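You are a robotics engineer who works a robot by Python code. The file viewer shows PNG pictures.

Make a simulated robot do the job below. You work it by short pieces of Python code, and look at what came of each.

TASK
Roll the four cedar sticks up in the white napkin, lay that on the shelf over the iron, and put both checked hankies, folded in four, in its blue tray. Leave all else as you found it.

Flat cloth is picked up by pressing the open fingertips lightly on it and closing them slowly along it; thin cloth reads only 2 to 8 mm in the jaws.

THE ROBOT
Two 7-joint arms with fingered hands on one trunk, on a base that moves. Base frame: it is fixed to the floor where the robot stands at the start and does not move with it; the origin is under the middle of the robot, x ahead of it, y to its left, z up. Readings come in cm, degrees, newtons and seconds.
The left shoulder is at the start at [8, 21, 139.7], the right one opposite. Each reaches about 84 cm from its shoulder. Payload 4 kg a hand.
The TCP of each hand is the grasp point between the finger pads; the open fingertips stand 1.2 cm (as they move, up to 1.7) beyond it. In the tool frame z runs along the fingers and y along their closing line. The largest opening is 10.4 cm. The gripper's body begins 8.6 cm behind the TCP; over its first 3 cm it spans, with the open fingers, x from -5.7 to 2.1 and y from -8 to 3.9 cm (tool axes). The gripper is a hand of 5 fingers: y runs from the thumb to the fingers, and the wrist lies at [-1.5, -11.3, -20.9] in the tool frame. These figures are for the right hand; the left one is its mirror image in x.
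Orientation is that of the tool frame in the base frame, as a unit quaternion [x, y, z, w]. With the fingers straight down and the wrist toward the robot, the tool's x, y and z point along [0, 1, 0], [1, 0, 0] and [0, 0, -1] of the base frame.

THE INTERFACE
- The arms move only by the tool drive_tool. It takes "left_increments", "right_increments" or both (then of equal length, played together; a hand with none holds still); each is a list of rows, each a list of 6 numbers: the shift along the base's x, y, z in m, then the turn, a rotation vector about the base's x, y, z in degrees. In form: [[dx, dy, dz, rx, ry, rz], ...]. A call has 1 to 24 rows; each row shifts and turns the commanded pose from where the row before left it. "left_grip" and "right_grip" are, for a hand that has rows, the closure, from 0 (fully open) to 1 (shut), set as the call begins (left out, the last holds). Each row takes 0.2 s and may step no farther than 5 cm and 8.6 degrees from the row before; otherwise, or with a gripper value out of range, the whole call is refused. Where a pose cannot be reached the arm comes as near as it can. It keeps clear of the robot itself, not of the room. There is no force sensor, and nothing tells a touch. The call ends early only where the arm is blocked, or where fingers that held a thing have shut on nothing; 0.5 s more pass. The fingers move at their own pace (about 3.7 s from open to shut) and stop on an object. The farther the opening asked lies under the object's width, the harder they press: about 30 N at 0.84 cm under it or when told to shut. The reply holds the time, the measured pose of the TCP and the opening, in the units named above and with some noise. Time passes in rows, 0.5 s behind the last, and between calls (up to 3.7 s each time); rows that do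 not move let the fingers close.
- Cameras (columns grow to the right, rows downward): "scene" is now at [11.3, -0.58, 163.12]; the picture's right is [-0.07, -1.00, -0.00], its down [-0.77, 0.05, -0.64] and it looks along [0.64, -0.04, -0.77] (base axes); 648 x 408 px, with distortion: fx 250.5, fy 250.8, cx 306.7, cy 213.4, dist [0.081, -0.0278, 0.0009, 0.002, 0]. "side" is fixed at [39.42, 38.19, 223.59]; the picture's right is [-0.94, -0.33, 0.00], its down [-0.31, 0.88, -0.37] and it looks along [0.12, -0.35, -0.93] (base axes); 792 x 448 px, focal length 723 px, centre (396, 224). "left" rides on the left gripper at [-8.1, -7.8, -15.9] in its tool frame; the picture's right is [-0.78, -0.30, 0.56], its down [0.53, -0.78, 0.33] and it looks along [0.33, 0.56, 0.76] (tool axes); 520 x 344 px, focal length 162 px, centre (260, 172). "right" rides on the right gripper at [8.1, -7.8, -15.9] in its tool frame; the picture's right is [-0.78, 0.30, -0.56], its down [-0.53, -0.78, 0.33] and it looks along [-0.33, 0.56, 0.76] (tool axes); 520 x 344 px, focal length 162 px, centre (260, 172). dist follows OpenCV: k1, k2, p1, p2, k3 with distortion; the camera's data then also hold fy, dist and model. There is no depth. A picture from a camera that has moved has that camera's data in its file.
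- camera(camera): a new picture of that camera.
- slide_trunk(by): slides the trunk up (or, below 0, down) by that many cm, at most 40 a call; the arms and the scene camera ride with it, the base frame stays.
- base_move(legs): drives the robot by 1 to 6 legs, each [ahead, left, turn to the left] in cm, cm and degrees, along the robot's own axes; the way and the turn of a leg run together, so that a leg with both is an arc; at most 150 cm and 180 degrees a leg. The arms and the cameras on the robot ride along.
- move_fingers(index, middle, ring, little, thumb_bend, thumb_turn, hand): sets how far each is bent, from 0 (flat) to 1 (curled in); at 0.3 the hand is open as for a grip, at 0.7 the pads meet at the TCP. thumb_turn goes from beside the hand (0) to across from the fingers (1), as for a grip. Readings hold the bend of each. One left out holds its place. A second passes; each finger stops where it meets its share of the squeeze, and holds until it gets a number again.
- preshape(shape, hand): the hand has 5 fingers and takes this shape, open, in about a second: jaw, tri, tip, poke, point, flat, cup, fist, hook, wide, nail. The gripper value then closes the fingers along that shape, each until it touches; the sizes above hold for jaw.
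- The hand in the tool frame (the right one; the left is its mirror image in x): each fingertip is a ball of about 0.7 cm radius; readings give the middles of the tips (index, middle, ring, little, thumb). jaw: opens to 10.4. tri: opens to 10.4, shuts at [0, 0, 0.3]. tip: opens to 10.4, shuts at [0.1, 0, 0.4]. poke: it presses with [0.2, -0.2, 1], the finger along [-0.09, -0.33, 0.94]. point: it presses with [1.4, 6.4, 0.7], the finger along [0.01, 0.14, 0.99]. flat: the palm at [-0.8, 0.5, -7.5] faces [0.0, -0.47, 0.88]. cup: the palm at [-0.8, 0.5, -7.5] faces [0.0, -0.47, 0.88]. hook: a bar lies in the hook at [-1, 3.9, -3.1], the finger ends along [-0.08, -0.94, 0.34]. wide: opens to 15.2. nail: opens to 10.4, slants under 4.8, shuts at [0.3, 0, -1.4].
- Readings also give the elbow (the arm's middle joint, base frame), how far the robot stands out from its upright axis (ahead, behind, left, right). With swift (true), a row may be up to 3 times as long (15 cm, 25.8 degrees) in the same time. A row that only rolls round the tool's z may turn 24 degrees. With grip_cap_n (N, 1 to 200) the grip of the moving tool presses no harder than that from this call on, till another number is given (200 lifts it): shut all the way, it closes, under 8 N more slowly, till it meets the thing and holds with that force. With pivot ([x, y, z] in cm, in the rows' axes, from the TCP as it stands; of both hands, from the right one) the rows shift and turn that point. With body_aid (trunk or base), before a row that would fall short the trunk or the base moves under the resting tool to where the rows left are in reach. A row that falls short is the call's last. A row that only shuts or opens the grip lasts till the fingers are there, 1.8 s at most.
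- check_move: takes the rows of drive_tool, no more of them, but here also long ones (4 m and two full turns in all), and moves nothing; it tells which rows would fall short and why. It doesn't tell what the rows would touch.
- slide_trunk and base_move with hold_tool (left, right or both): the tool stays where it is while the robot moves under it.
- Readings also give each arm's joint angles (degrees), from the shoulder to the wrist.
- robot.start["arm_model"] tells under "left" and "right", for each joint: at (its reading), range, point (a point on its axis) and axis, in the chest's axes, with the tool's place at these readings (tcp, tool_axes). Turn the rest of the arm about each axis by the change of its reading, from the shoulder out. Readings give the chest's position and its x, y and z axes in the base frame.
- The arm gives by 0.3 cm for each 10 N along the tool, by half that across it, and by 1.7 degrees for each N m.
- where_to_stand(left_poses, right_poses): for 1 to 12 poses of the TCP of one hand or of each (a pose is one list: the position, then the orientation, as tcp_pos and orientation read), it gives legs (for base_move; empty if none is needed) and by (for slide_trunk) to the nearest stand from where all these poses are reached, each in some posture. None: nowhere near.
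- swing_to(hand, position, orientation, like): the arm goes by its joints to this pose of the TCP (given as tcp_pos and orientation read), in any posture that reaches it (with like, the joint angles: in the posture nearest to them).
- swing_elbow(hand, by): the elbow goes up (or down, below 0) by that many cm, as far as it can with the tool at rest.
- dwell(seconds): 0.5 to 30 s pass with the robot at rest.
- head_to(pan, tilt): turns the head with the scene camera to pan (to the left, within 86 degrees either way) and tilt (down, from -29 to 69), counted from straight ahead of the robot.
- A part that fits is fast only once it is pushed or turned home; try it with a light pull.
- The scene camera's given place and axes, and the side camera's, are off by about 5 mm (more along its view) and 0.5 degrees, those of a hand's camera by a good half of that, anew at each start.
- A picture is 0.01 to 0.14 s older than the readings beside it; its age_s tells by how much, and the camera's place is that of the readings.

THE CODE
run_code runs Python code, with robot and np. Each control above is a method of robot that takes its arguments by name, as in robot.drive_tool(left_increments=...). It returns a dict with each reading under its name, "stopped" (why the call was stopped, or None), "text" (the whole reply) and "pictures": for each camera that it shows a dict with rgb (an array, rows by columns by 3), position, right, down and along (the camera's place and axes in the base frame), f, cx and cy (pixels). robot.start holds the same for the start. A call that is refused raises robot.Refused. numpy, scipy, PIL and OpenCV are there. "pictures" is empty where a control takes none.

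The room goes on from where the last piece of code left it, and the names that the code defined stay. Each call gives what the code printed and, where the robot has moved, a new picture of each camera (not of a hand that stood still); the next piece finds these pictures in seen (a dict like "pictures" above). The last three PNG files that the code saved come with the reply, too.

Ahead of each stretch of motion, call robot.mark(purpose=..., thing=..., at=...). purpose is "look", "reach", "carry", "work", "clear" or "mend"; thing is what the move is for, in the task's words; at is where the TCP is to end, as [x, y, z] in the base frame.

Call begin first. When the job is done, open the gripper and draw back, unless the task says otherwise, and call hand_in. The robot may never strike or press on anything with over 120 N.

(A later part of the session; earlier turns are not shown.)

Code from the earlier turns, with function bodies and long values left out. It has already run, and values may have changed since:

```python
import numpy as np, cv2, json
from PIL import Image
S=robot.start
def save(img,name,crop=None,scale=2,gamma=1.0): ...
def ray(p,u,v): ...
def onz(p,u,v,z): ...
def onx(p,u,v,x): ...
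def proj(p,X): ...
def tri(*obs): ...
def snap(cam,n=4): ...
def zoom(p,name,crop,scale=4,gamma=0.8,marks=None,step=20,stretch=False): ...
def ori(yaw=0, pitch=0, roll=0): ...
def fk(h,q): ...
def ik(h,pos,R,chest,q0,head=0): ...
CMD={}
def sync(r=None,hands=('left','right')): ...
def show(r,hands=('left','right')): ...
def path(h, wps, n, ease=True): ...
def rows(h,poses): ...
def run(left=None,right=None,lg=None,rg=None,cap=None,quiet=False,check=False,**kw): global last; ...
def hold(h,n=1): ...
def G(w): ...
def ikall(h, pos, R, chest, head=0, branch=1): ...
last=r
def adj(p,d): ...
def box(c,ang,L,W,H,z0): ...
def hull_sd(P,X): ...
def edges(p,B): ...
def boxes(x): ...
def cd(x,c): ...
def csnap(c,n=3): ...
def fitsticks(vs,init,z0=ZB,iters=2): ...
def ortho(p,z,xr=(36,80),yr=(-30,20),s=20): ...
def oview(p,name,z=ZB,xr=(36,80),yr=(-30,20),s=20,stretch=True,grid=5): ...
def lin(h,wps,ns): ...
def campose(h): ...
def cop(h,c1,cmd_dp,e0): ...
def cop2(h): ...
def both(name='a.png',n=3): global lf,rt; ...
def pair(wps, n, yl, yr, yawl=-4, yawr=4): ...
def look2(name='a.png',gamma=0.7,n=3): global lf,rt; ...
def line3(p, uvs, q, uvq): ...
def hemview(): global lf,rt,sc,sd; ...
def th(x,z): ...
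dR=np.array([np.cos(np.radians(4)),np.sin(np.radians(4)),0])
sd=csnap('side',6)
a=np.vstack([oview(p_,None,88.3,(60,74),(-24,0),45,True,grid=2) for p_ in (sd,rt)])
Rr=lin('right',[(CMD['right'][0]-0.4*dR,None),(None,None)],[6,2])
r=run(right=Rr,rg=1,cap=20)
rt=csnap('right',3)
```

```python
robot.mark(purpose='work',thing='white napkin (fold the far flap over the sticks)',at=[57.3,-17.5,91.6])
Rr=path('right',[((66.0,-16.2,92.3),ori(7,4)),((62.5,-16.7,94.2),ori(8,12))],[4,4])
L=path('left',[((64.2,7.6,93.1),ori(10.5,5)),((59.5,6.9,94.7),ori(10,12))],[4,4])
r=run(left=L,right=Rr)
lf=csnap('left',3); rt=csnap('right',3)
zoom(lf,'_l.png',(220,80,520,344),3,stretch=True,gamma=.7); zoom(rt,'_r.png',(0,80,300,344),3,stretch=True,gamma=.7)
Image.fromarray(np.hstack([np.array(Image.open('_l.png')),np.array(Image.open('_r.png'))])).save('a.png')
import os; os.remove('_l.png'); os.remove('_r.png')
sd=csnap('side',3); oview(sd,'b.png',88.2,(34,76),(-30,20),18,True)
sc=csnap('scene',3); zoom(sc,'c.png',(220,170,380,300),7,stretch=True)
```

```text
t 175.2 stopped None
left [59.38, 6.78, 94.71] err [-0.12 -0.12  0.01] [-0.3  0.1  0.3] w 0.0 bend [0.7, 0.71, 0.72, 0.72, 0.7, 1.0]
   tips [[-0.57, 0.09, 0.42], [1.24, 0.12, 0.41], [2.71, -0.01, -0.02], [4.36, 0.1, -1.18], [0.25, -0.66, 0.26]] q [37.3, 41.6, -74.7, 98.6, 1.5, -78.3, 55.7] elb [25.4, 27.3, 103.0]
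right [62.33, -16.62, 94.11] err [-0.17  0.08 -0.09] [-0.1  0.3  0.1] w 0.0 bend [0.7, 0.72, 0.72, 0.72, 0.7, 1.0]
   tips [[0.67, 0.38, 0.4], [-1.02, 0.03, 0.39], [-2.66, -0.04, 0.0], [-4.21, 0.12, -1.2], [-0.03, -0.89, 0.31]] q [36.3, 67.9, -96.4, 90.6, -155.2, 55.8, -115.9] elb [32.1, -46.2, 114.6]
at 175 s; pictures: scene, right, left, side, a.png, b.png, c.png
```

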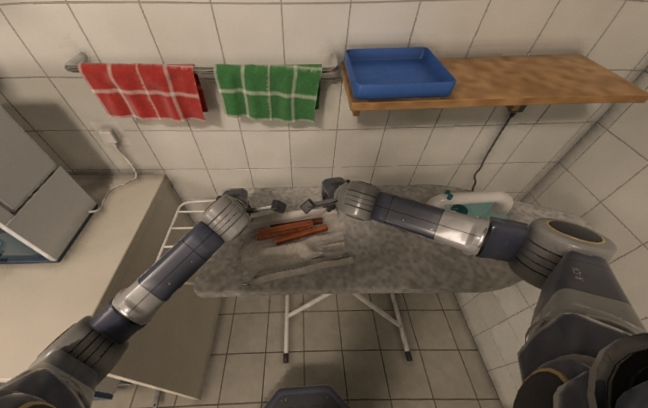

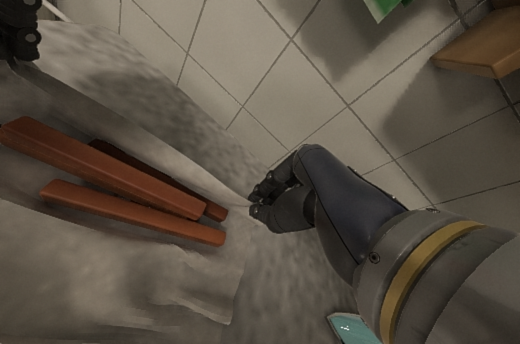

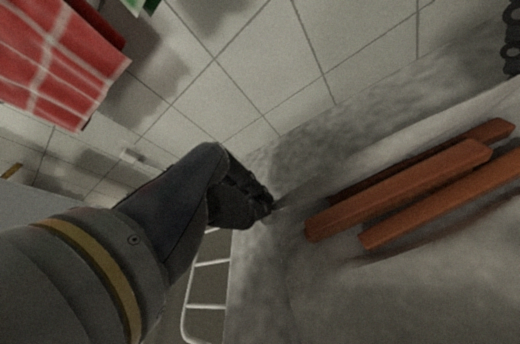

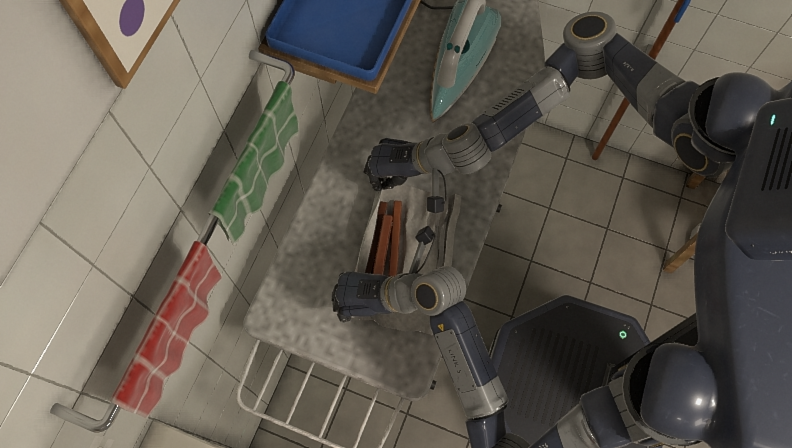

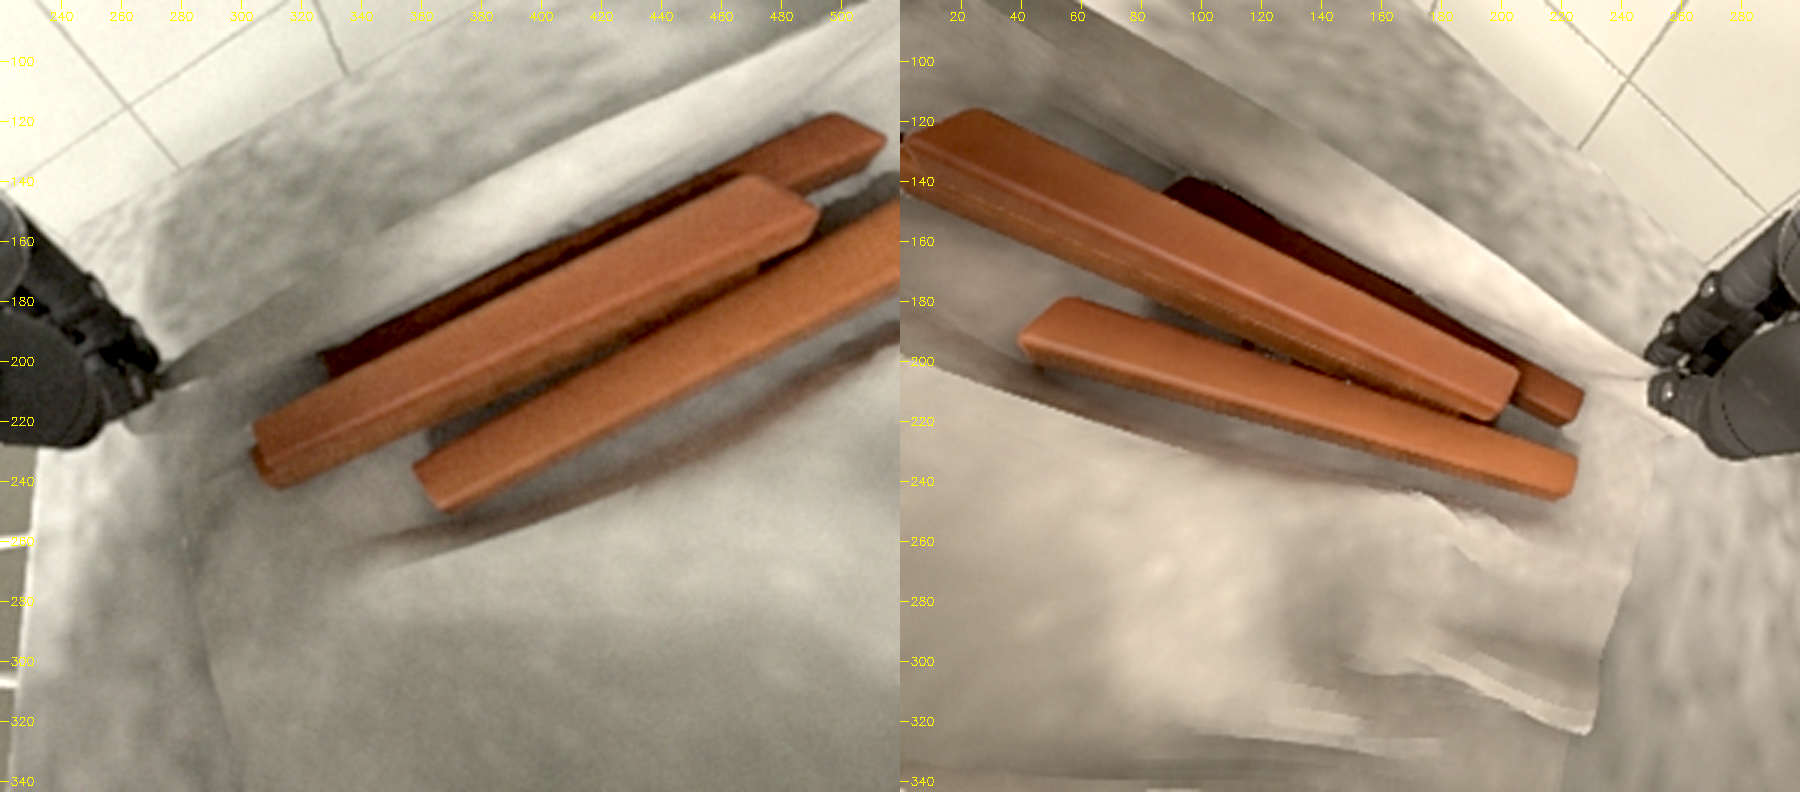

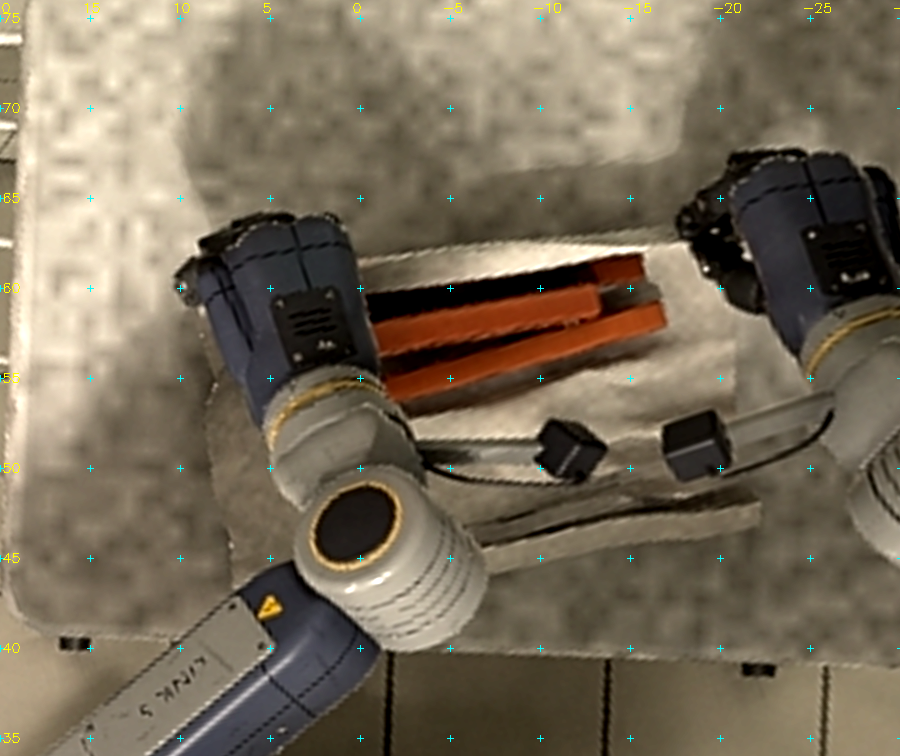

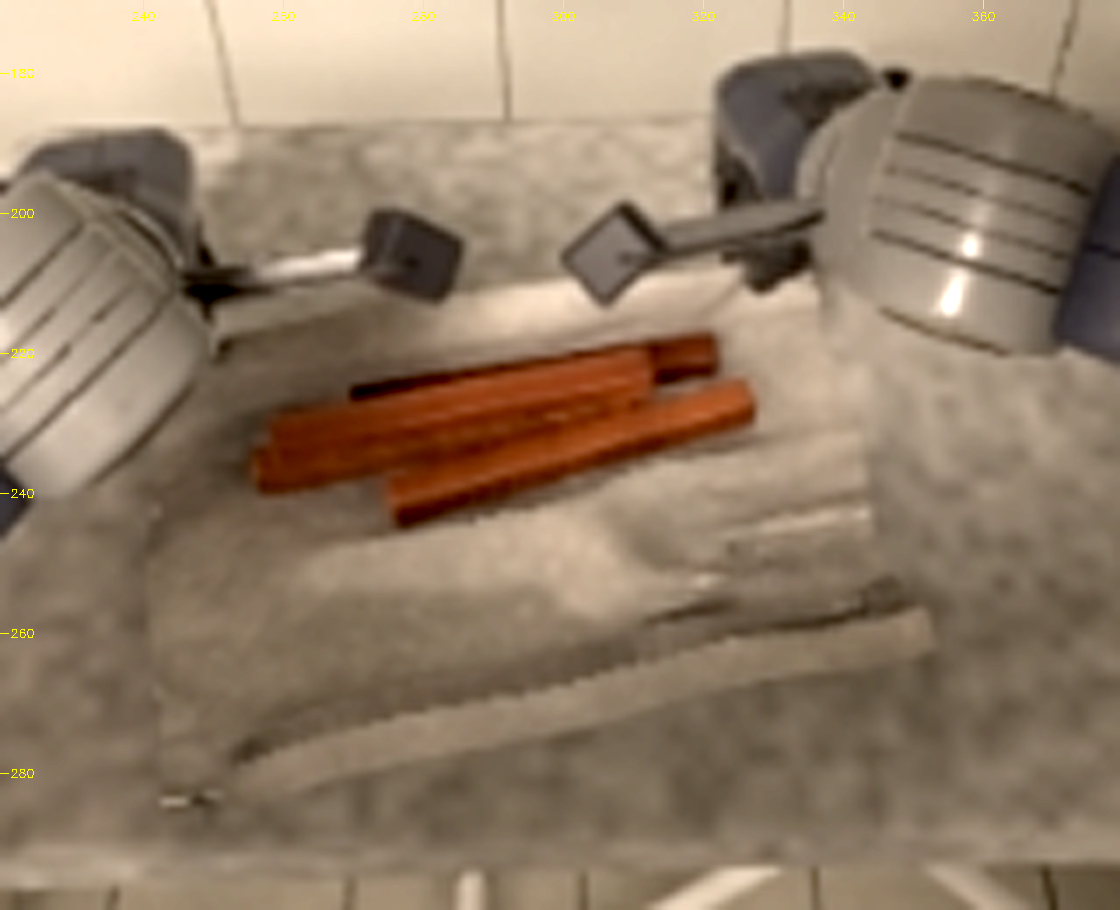

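```python
Rr=path('right',[((59.3,-17.2,93.4),ori(9,20)),((56.9,-17.6,91.7),ori(9,25))],[4,4])
L=path('left',[((55.7,6.3,93.6),ori(10,20)),((53.0,5.9,91.7),ori(10,25))],[4,4])
r=run(left=L,right=Rr)
def look3(name='a.png'):
    global lf,rt
    lf=csnap('left',3); rt=csnap('right',3)
    zoom(lf,'_l.png',(220,60,520,344),3,stretch=True,gamma=.7); zoom(rt,'_r.png',(0,60,300,344),3,stretch=True,gamma=.7)
    Image.fromarray(np.hstack([np.array(Image.open('_l.png')),np.array(Image.open('_r.png'))])).save(name)
    os.remove('_l.png'); os.remove('_r.png')
def fixed():
    global sd,sc
    sd=csnap('side',3); oview(sd,'b.png',88.2,(34,76),(-30,20),18,True)
    sc=csnap('scene',3); zoom(sc,'c.png',(220,170,380,300),7,stretch=True)
look3(); fixed()
```

```text
t 176.4 stopped None
left [56.5, 6.33, 93.89] err [3.5  0.43 2.19] [-1.5  6.9  0.2] w 0.0 bend [0.7, 0.71, 0.72, 0.72, 0.7, 1.0]
   tips [[-0.57, 0.09, 0.42], [1.24, 0.12, 0.41], [2.71, -0.01, -0.02], [4.36, 0.1, -1.18], [0.25, -0.66, 0.26]] q [45.2, 33.3, -84.1, 105.5, -11.7, -75.5, 58.4] elb [21.1, 26.9, 100.5]
right [60.36, -16.87, 93.65] err [3.46 0.73 1.95] [-1.3  8.2 -0.4] w 0.0 bend [0.7, 0.72, 0.72, 0.72, 0.7, 1.0]
   tips [[0.67, 0.38, 0.4], [-1.02, 0.03, 0.39], [-2.66, -0.04, 0.0], [-4.21, 0.12, -1.2], [-0.03, -0.89, 0.31]] q [36.4, 79.7, -113.4, 97.0, -164.2, 51.0, -90.5] elb [33.6, -47.2, 121.1]
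at 179 s; pictures: scene, right, left, side, a.png, b.png, c.png
```

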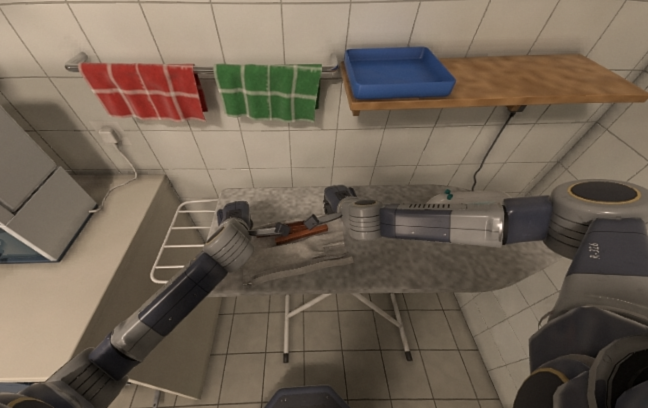

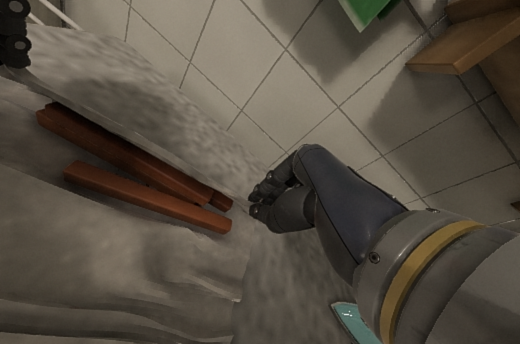

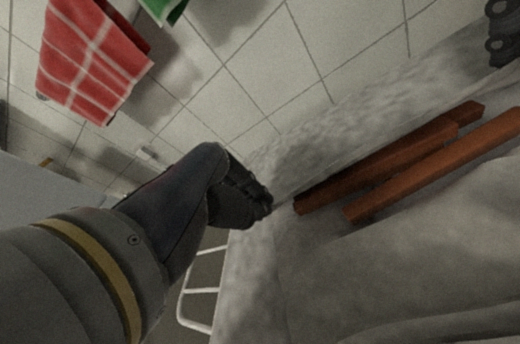

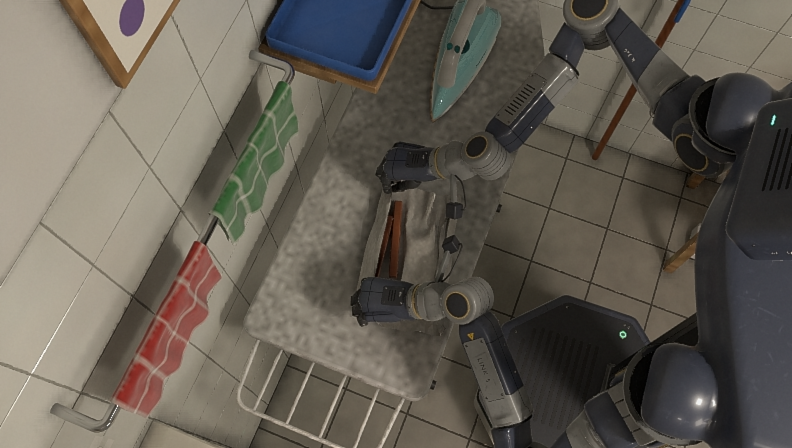

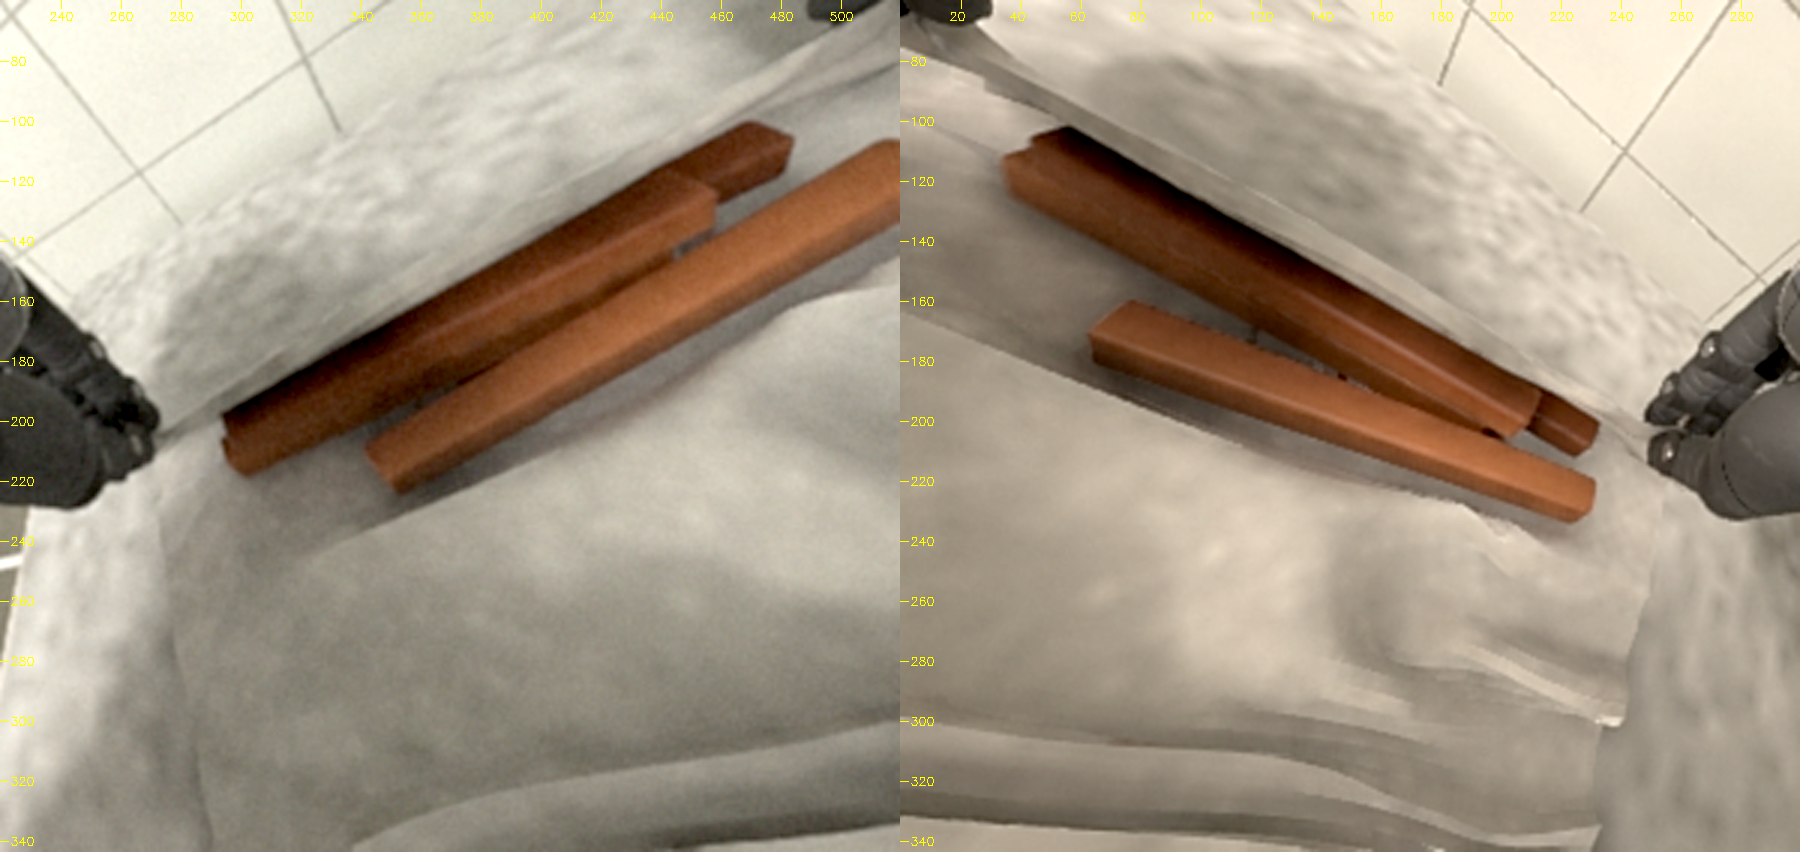

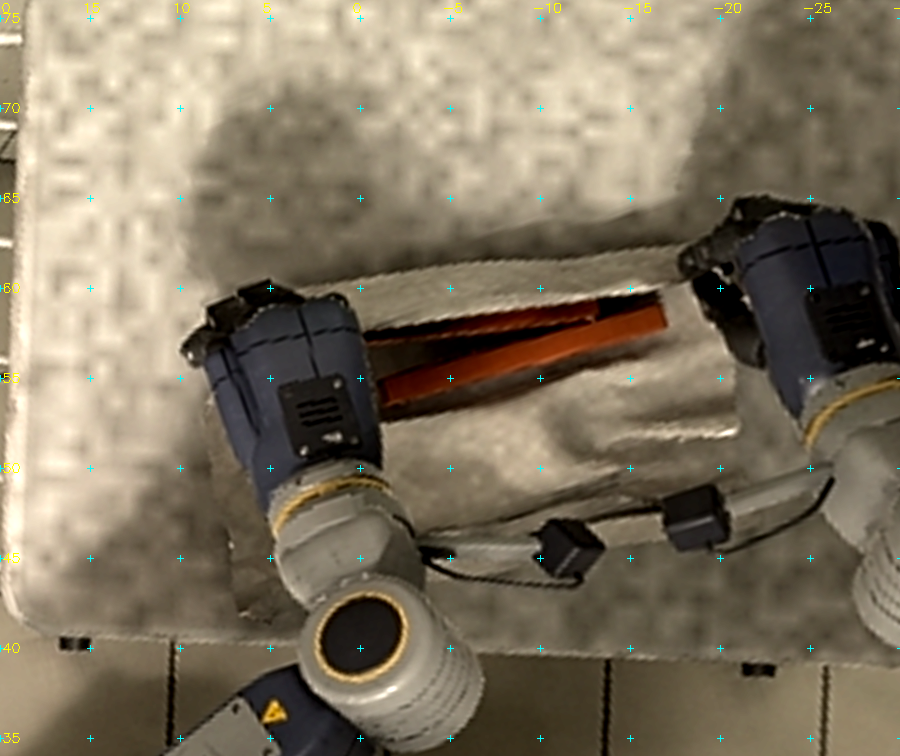

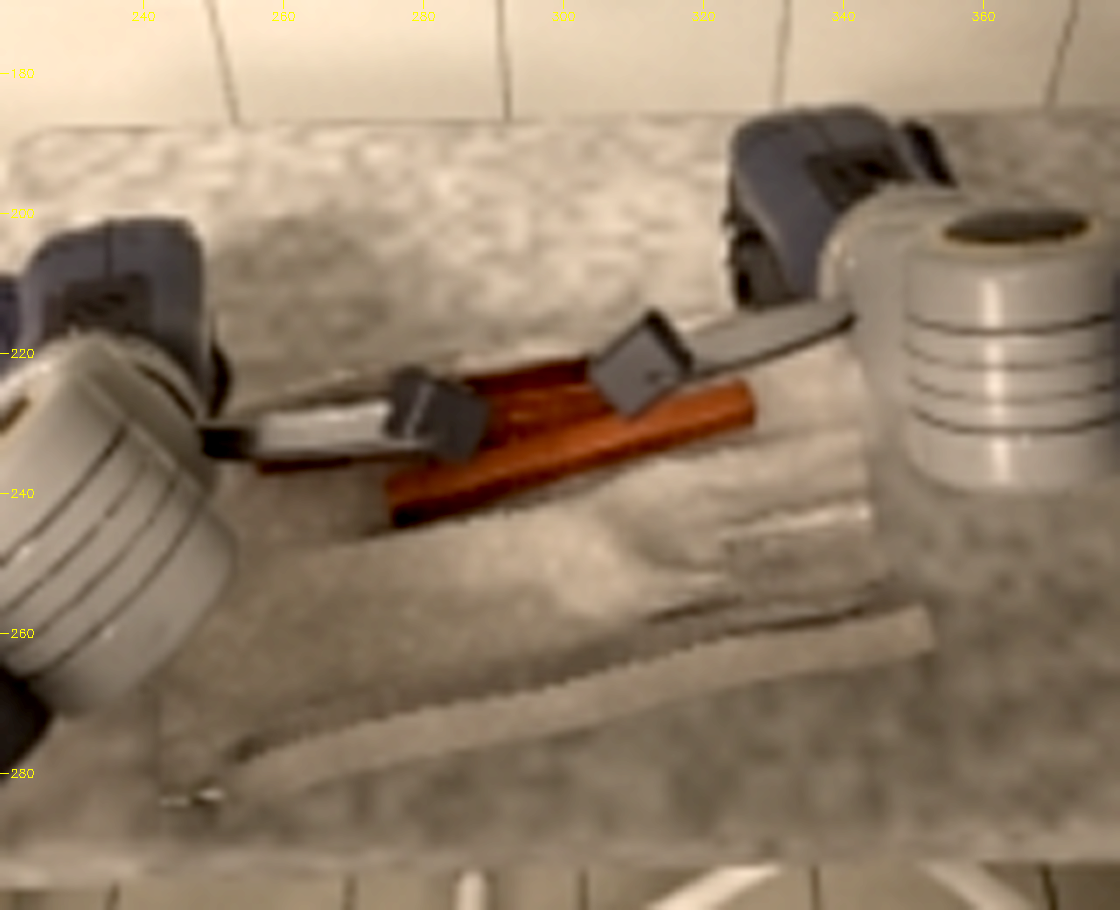

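```python
print(last['text'])
print([(j['range']) for j in S['arm_model']['right']['joints']] if 'joints' in S['arm_model']['right'] else S['arm_model']['right'].keys())
print([ (np.round(p,2)) for p,_ in L]); print([ (np.round(p,2)) for p,_ in Rr])
```

```text
time: 176.4
left_tcp_pos: [56.5, 6.33, 93.89]
left_orientation: [0.633, 0.758, 0.118, 0.102]
left_gripper_width: 0.0
left_shape: jaw
left_bend: [0.7, 0.71, 0.72, 0.72, 0.7, 1.0]
left_fingertips: [[-0.57, 0.09, 0.42], [1.24, 0.12, 0.41], [2.71, -0.01, -0.02], [4.36, 0.1, -1.18], [0.25, -0.66, 0.26]]
left_joint angles: [45.2, 33.3, -84.1, 105.5, -11.7, -75.5, 58.4]
left_elbow: [21.1, 26.9, 100.5]
right_tcp_pos: [60.36, -16.87, 93.65]
right_orientation: [0.645, 0.75, 0.11, 0.095]
right_gripper_width: 0.0
right_shape: jaw
right_bend: [0.7, 0.72, 0.72, 0.72, 0.7, 1.0]
right_fingertips: [[0.67, 0.38, 0.4], [-1.02, 0.03, 0.39], [-2.66, -0.04, 0.0], [-4.21, 0.12, -1.2], [-0.03, -0.89, 0.31]]
right_joint angles: [36.4, 79.7, -113.4, 97.0, -164.2, 51.0, -90.5]
right_elbow: [33.6, -47.2, 121.1]
right hand out of reach, approached as far as the arm can: row 3 (row 3: joint 5 at its end (1 is at the shoulder); short by 0.5 cm and 1.0 degrees)
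left joints allow a turn about the tool's z of: [240.0, -70.0]
right joints allow a turn about the tool's z of: [340.0, -80.0]
trunk travel left (down, up): [-63.2, 20.8]
robot x, y, heading: [2.9, -7.04, -0.2]
stands out: [61.0, 27.0, 41.0, 47.0]
chest position: [3.28, -6.99, 125.67]
chest axes: [[1.0, -0.0032, -0.0028], [0.0032, 1.0, -0.0003], [0.0028, 0.0003, 1.0]]
head pan, tilt: [-3.8, 50.0]
dict_keys(['at', 'range', 'point', 'axis', 'slides', 'tcp', 'tool_axes'])
[array([58.44,  6.73, 94.5 ]), array([57.45,  6.57, 94.24]), array([56.53,  6.43, 93.93]), array([55.7,  6.3, 93.6]), array([54.93,  6.18, 93.22]), array([54.22,  6.08, 92.76]), array([53.58,  5.98, 92.26]), array([53. ,  5.9, 91.7])]
[array([ 61.62, -16.83,  94.08]), array([ 60.79, -16.96,  93.89]), array([ 60.02, -17.09,  93.66]), array([ 59.3, -17.2,  93.4]), array([ 58.63, -17.31,  93.08]), array([ 58.01, -17.41,  92.68]), array([ 57.43, -17.51,  92.22]), array([ 56.9, -17.6,  91.7])]
at 179 s; pictures: none, as the robot has not moved
```

```python
print(S['arm_model']['right']['range'])
z=[[0,0,0,0,0,0]]
print(robot.check_move(left_increments=z,right_increments=z)['text'])
sync()
for h in ('left','right'):
    p,R=CMD[h]; print(h,(p+R.apply(np.array(last[h+'_fingertips']))).round(2))
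for pt in (12,8,4):
    Rr=path('right',[((58.5,-17.3,93.0),ori(9,(17+pt)/2)),((56.9,-17.6,91.7),ori(9,pt))],[3,3])
    print(pt); run(right=Rr,check=True)
```

```text
[[-107.0, 107.0], [-66.0, 124.0], [-147.0, 147.0], [2.0, 147.0], [-164.0, 164.0], [-115.0, 115.0], [-172.0, 172.0]]
every row is in reach
left fingertips at the last pose, as now bent (base frame): [[56.7, 5.8, 93.6], [56.4, 7.5, 93.6], [56.0, 9.0, 93.9], [55.4, 10.5, 95.1], [55.8, 6.4, 93.4]]
right fingertips at the last pose, as now bent (base frame): [[60.7, -16.2, 93.4], [60.7, -17.9, 93.4], [60.8, -19.6, 93.7], [60.8, -21.2, 94.9], [59.6, -17.0, 93.2]]
left [[56.81  5.81 93.52]
 [56.52  7.59 93.53]
 [56.    8.99 93.89]
 [55.46 10.58 95.02]
 [55.92  6.48 93.44]]
right [[ 60.73 -16.14  93.38]
 [ 60.65 -17.86  93.29]
 [ 60.72 -19.51  93.64]
 [ 60.76 -21.07  94.84]
 [ 59.61 -17.01  93.1 ]]
12
right rows 6 max step 0.73 0.83
every row is in reach
right fingertips at the last pose, as now bent (base frame): [[57.2, -16.9, 91.4], [57.2, -18.6, 91.5], [57.3, -20.3, 91.8], [57.4, -21.9, 93.0], [56.1, -17.8, 91.3]]
8
right rows 6 max step 0.73 1.5
every row is in reach
right fingertips at the last pose, as now bent (base frame): [[57.1, -16.9, 91.4], [57.2, -18.6, 91.5], [57.3, -20.3, 91.8], [57.5, -21.9, 93.0], [56.1, -17.8, 91.3]]
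4
right rows 6 max step 0.73 2.17
every row is in reach
right fingertips at the last pose, as now bent (base frame): [[57.1, -16.9, 91.4], [57.2, -18.6, 91.5], [57.3, -20.3, 91.8], [57.6, -21.9, 93.0], [56.0, -17.8, 91.4]]
at 179 s; pictures: scene, side
```

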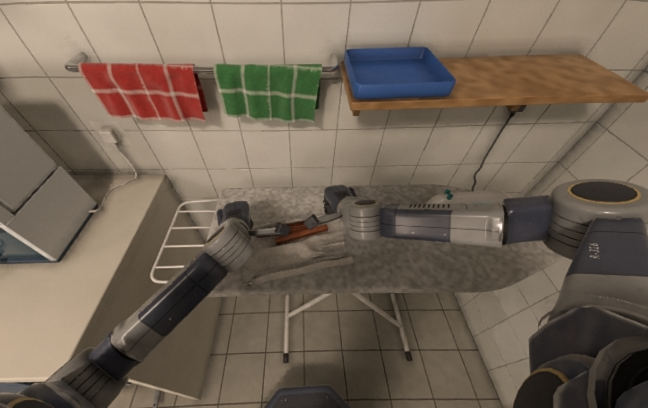

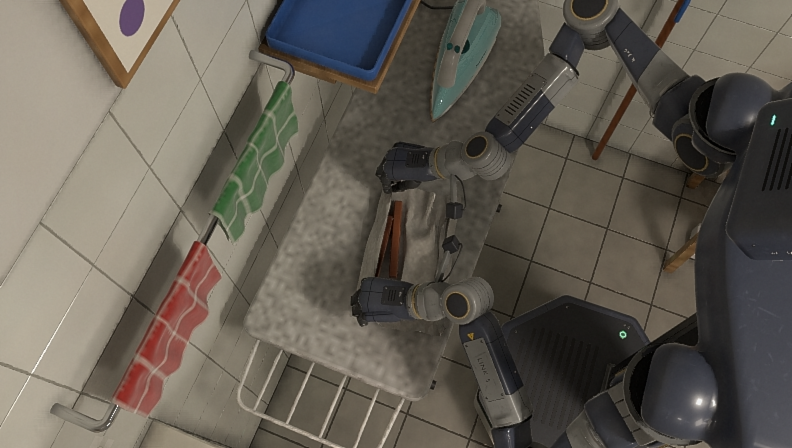

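```python
Rr=path('right',[((58.5,-17.3,93.0),ori(9,12)),((56.7,-17.6,91.6),ori(9,8))],[3,3])
L=path('left',[((54.6,6.1,93.1),ori(10,19)),((52.8,5.9,91.6),ori(10,20))],[3,3])
r=run(left=L,right=Rr)
look3(); fixed()
```

```text
t 180.4 stopped None
left [52.73, 5.86, 91.61] err [-0.07 -0.04  0.01] [0.2 0.1 0.1] w 0.0 bend [0.7, 0.71, 0.72, 0.72, 0.7, 1.0]
   tips [[-0.57, 0.09, 0.42], [1.24, 0.12, 0.41], [2.71, -0.01, -0.02], [4.36, 0.1, -1.18], [0.25, -0.66, 0.26]] q [58.4, 26.6, -100.0, 109.3, -22.4, -72.8, 61.4] elb [16.6, 26.7, 99.1]
right [56.7, -17.65, 91.67] err [-0.   -0.05  0.07] [ 0.   0.2 -0.1] w 0.0 bend [0.7, 0.72, 0.72, 0.72, 0.7, 1.0]
   tips [[0.67, 0.38, 0.4], [-1.02, 0.03, 0.39], [-2.66, -0.04, 0.0], [-4.21, 0.12, -1.2], [-0.03, -0.89, 0.31]] q [36.9, 82.3, -115.5, 99.3, -152.8, 50.9, -94.8] elb [33.6, -47.5, 122.6]
at 188 s; pictures: scene, right, left, side, a.png, b.png, c.png
```

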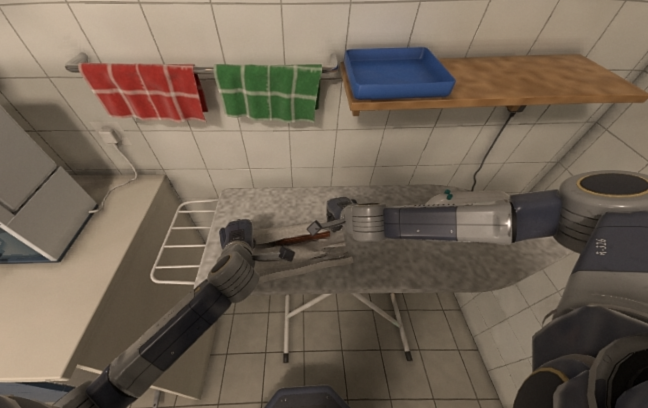

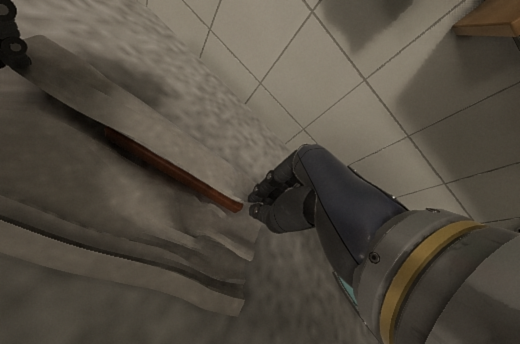

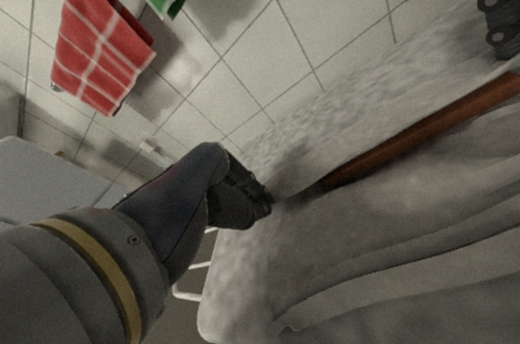

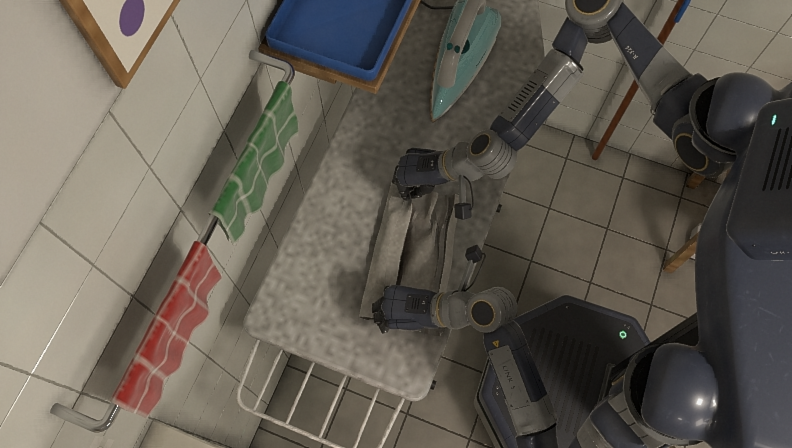

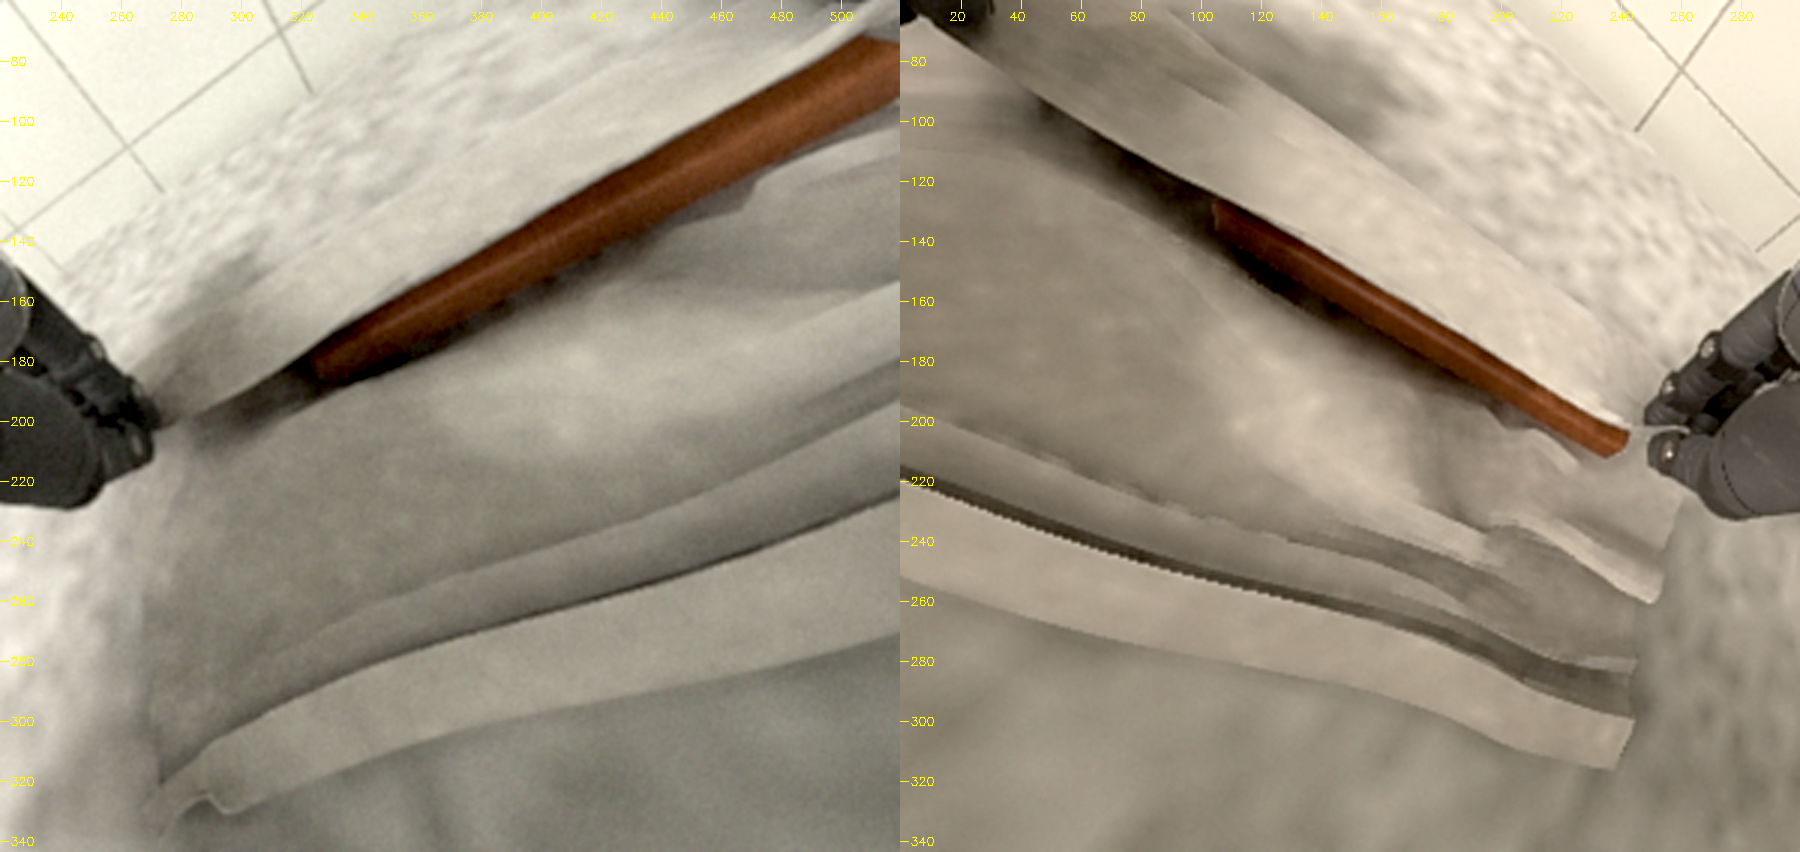

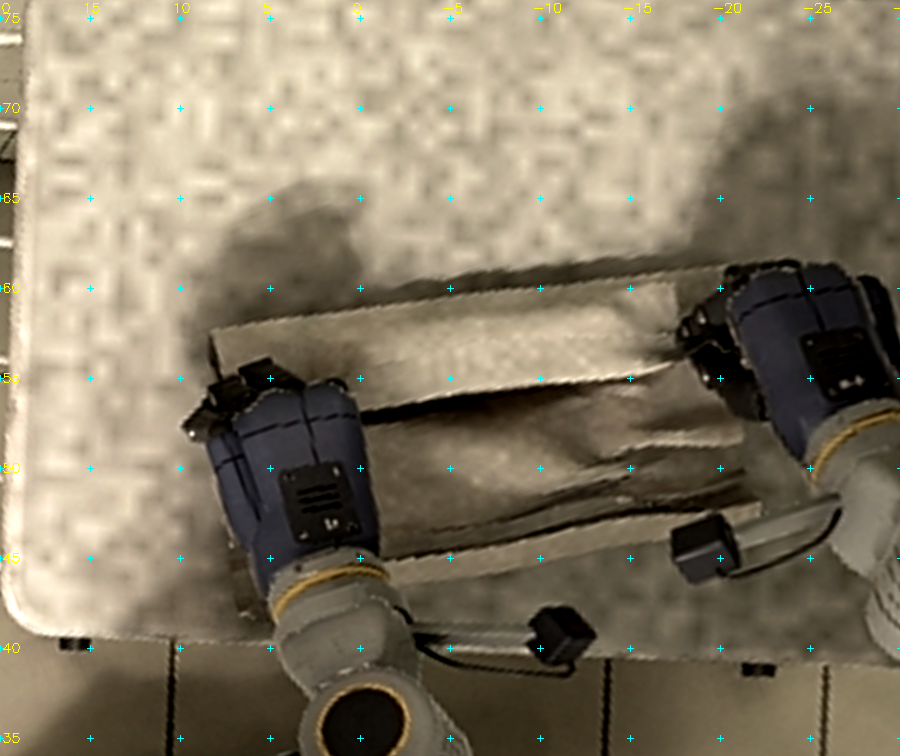

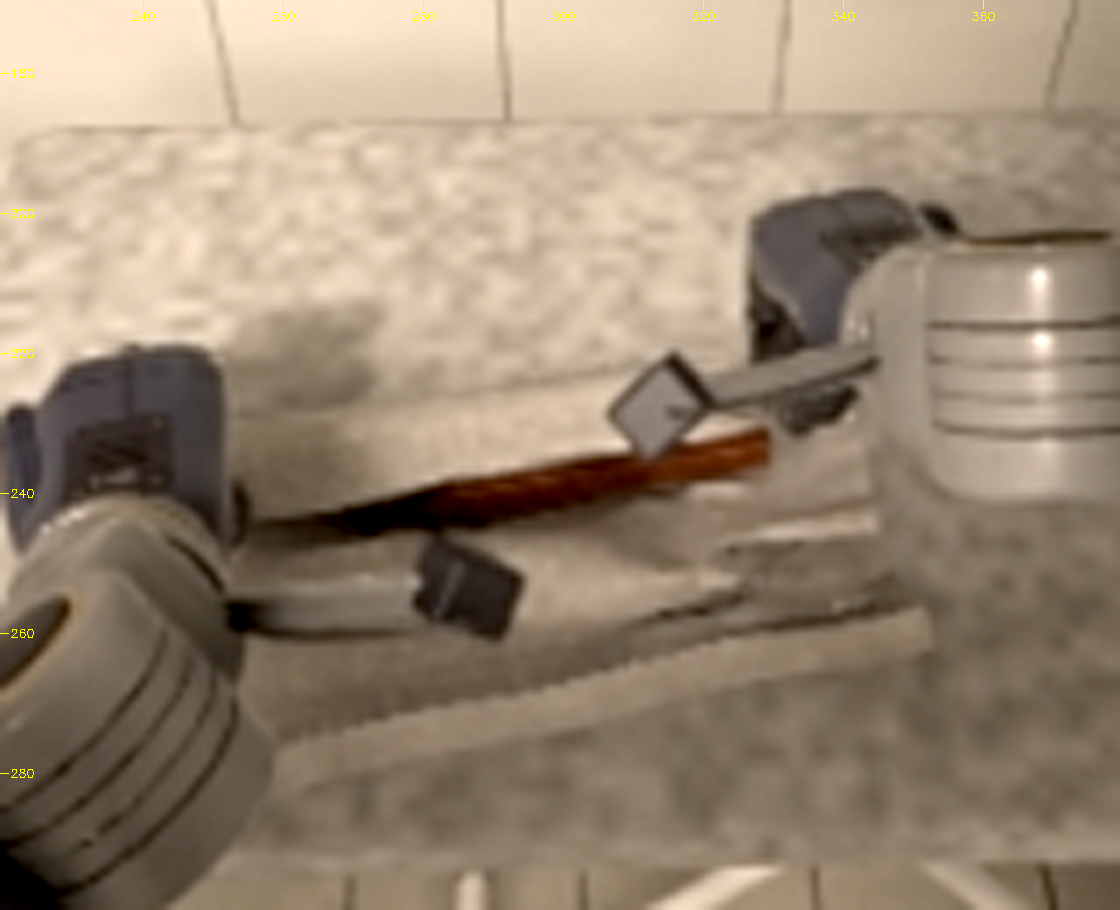

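```python
lf=csnap('left',8); rt=csnap('right',8); sd=csnap('side',8)
zoom(rt,'a.png',(0,20,280,240),5,stretch=True,gamma=1.6)
zoom(lf,'b.png',(250,20,520,240),5,stretch=True,gamma=1.6)
oview(sd,'c.png',90.5,(40,64),(-24,12),36,True,grid=2)
```

```text
at 200 s; pictures: a.png, b.png, c.png
```

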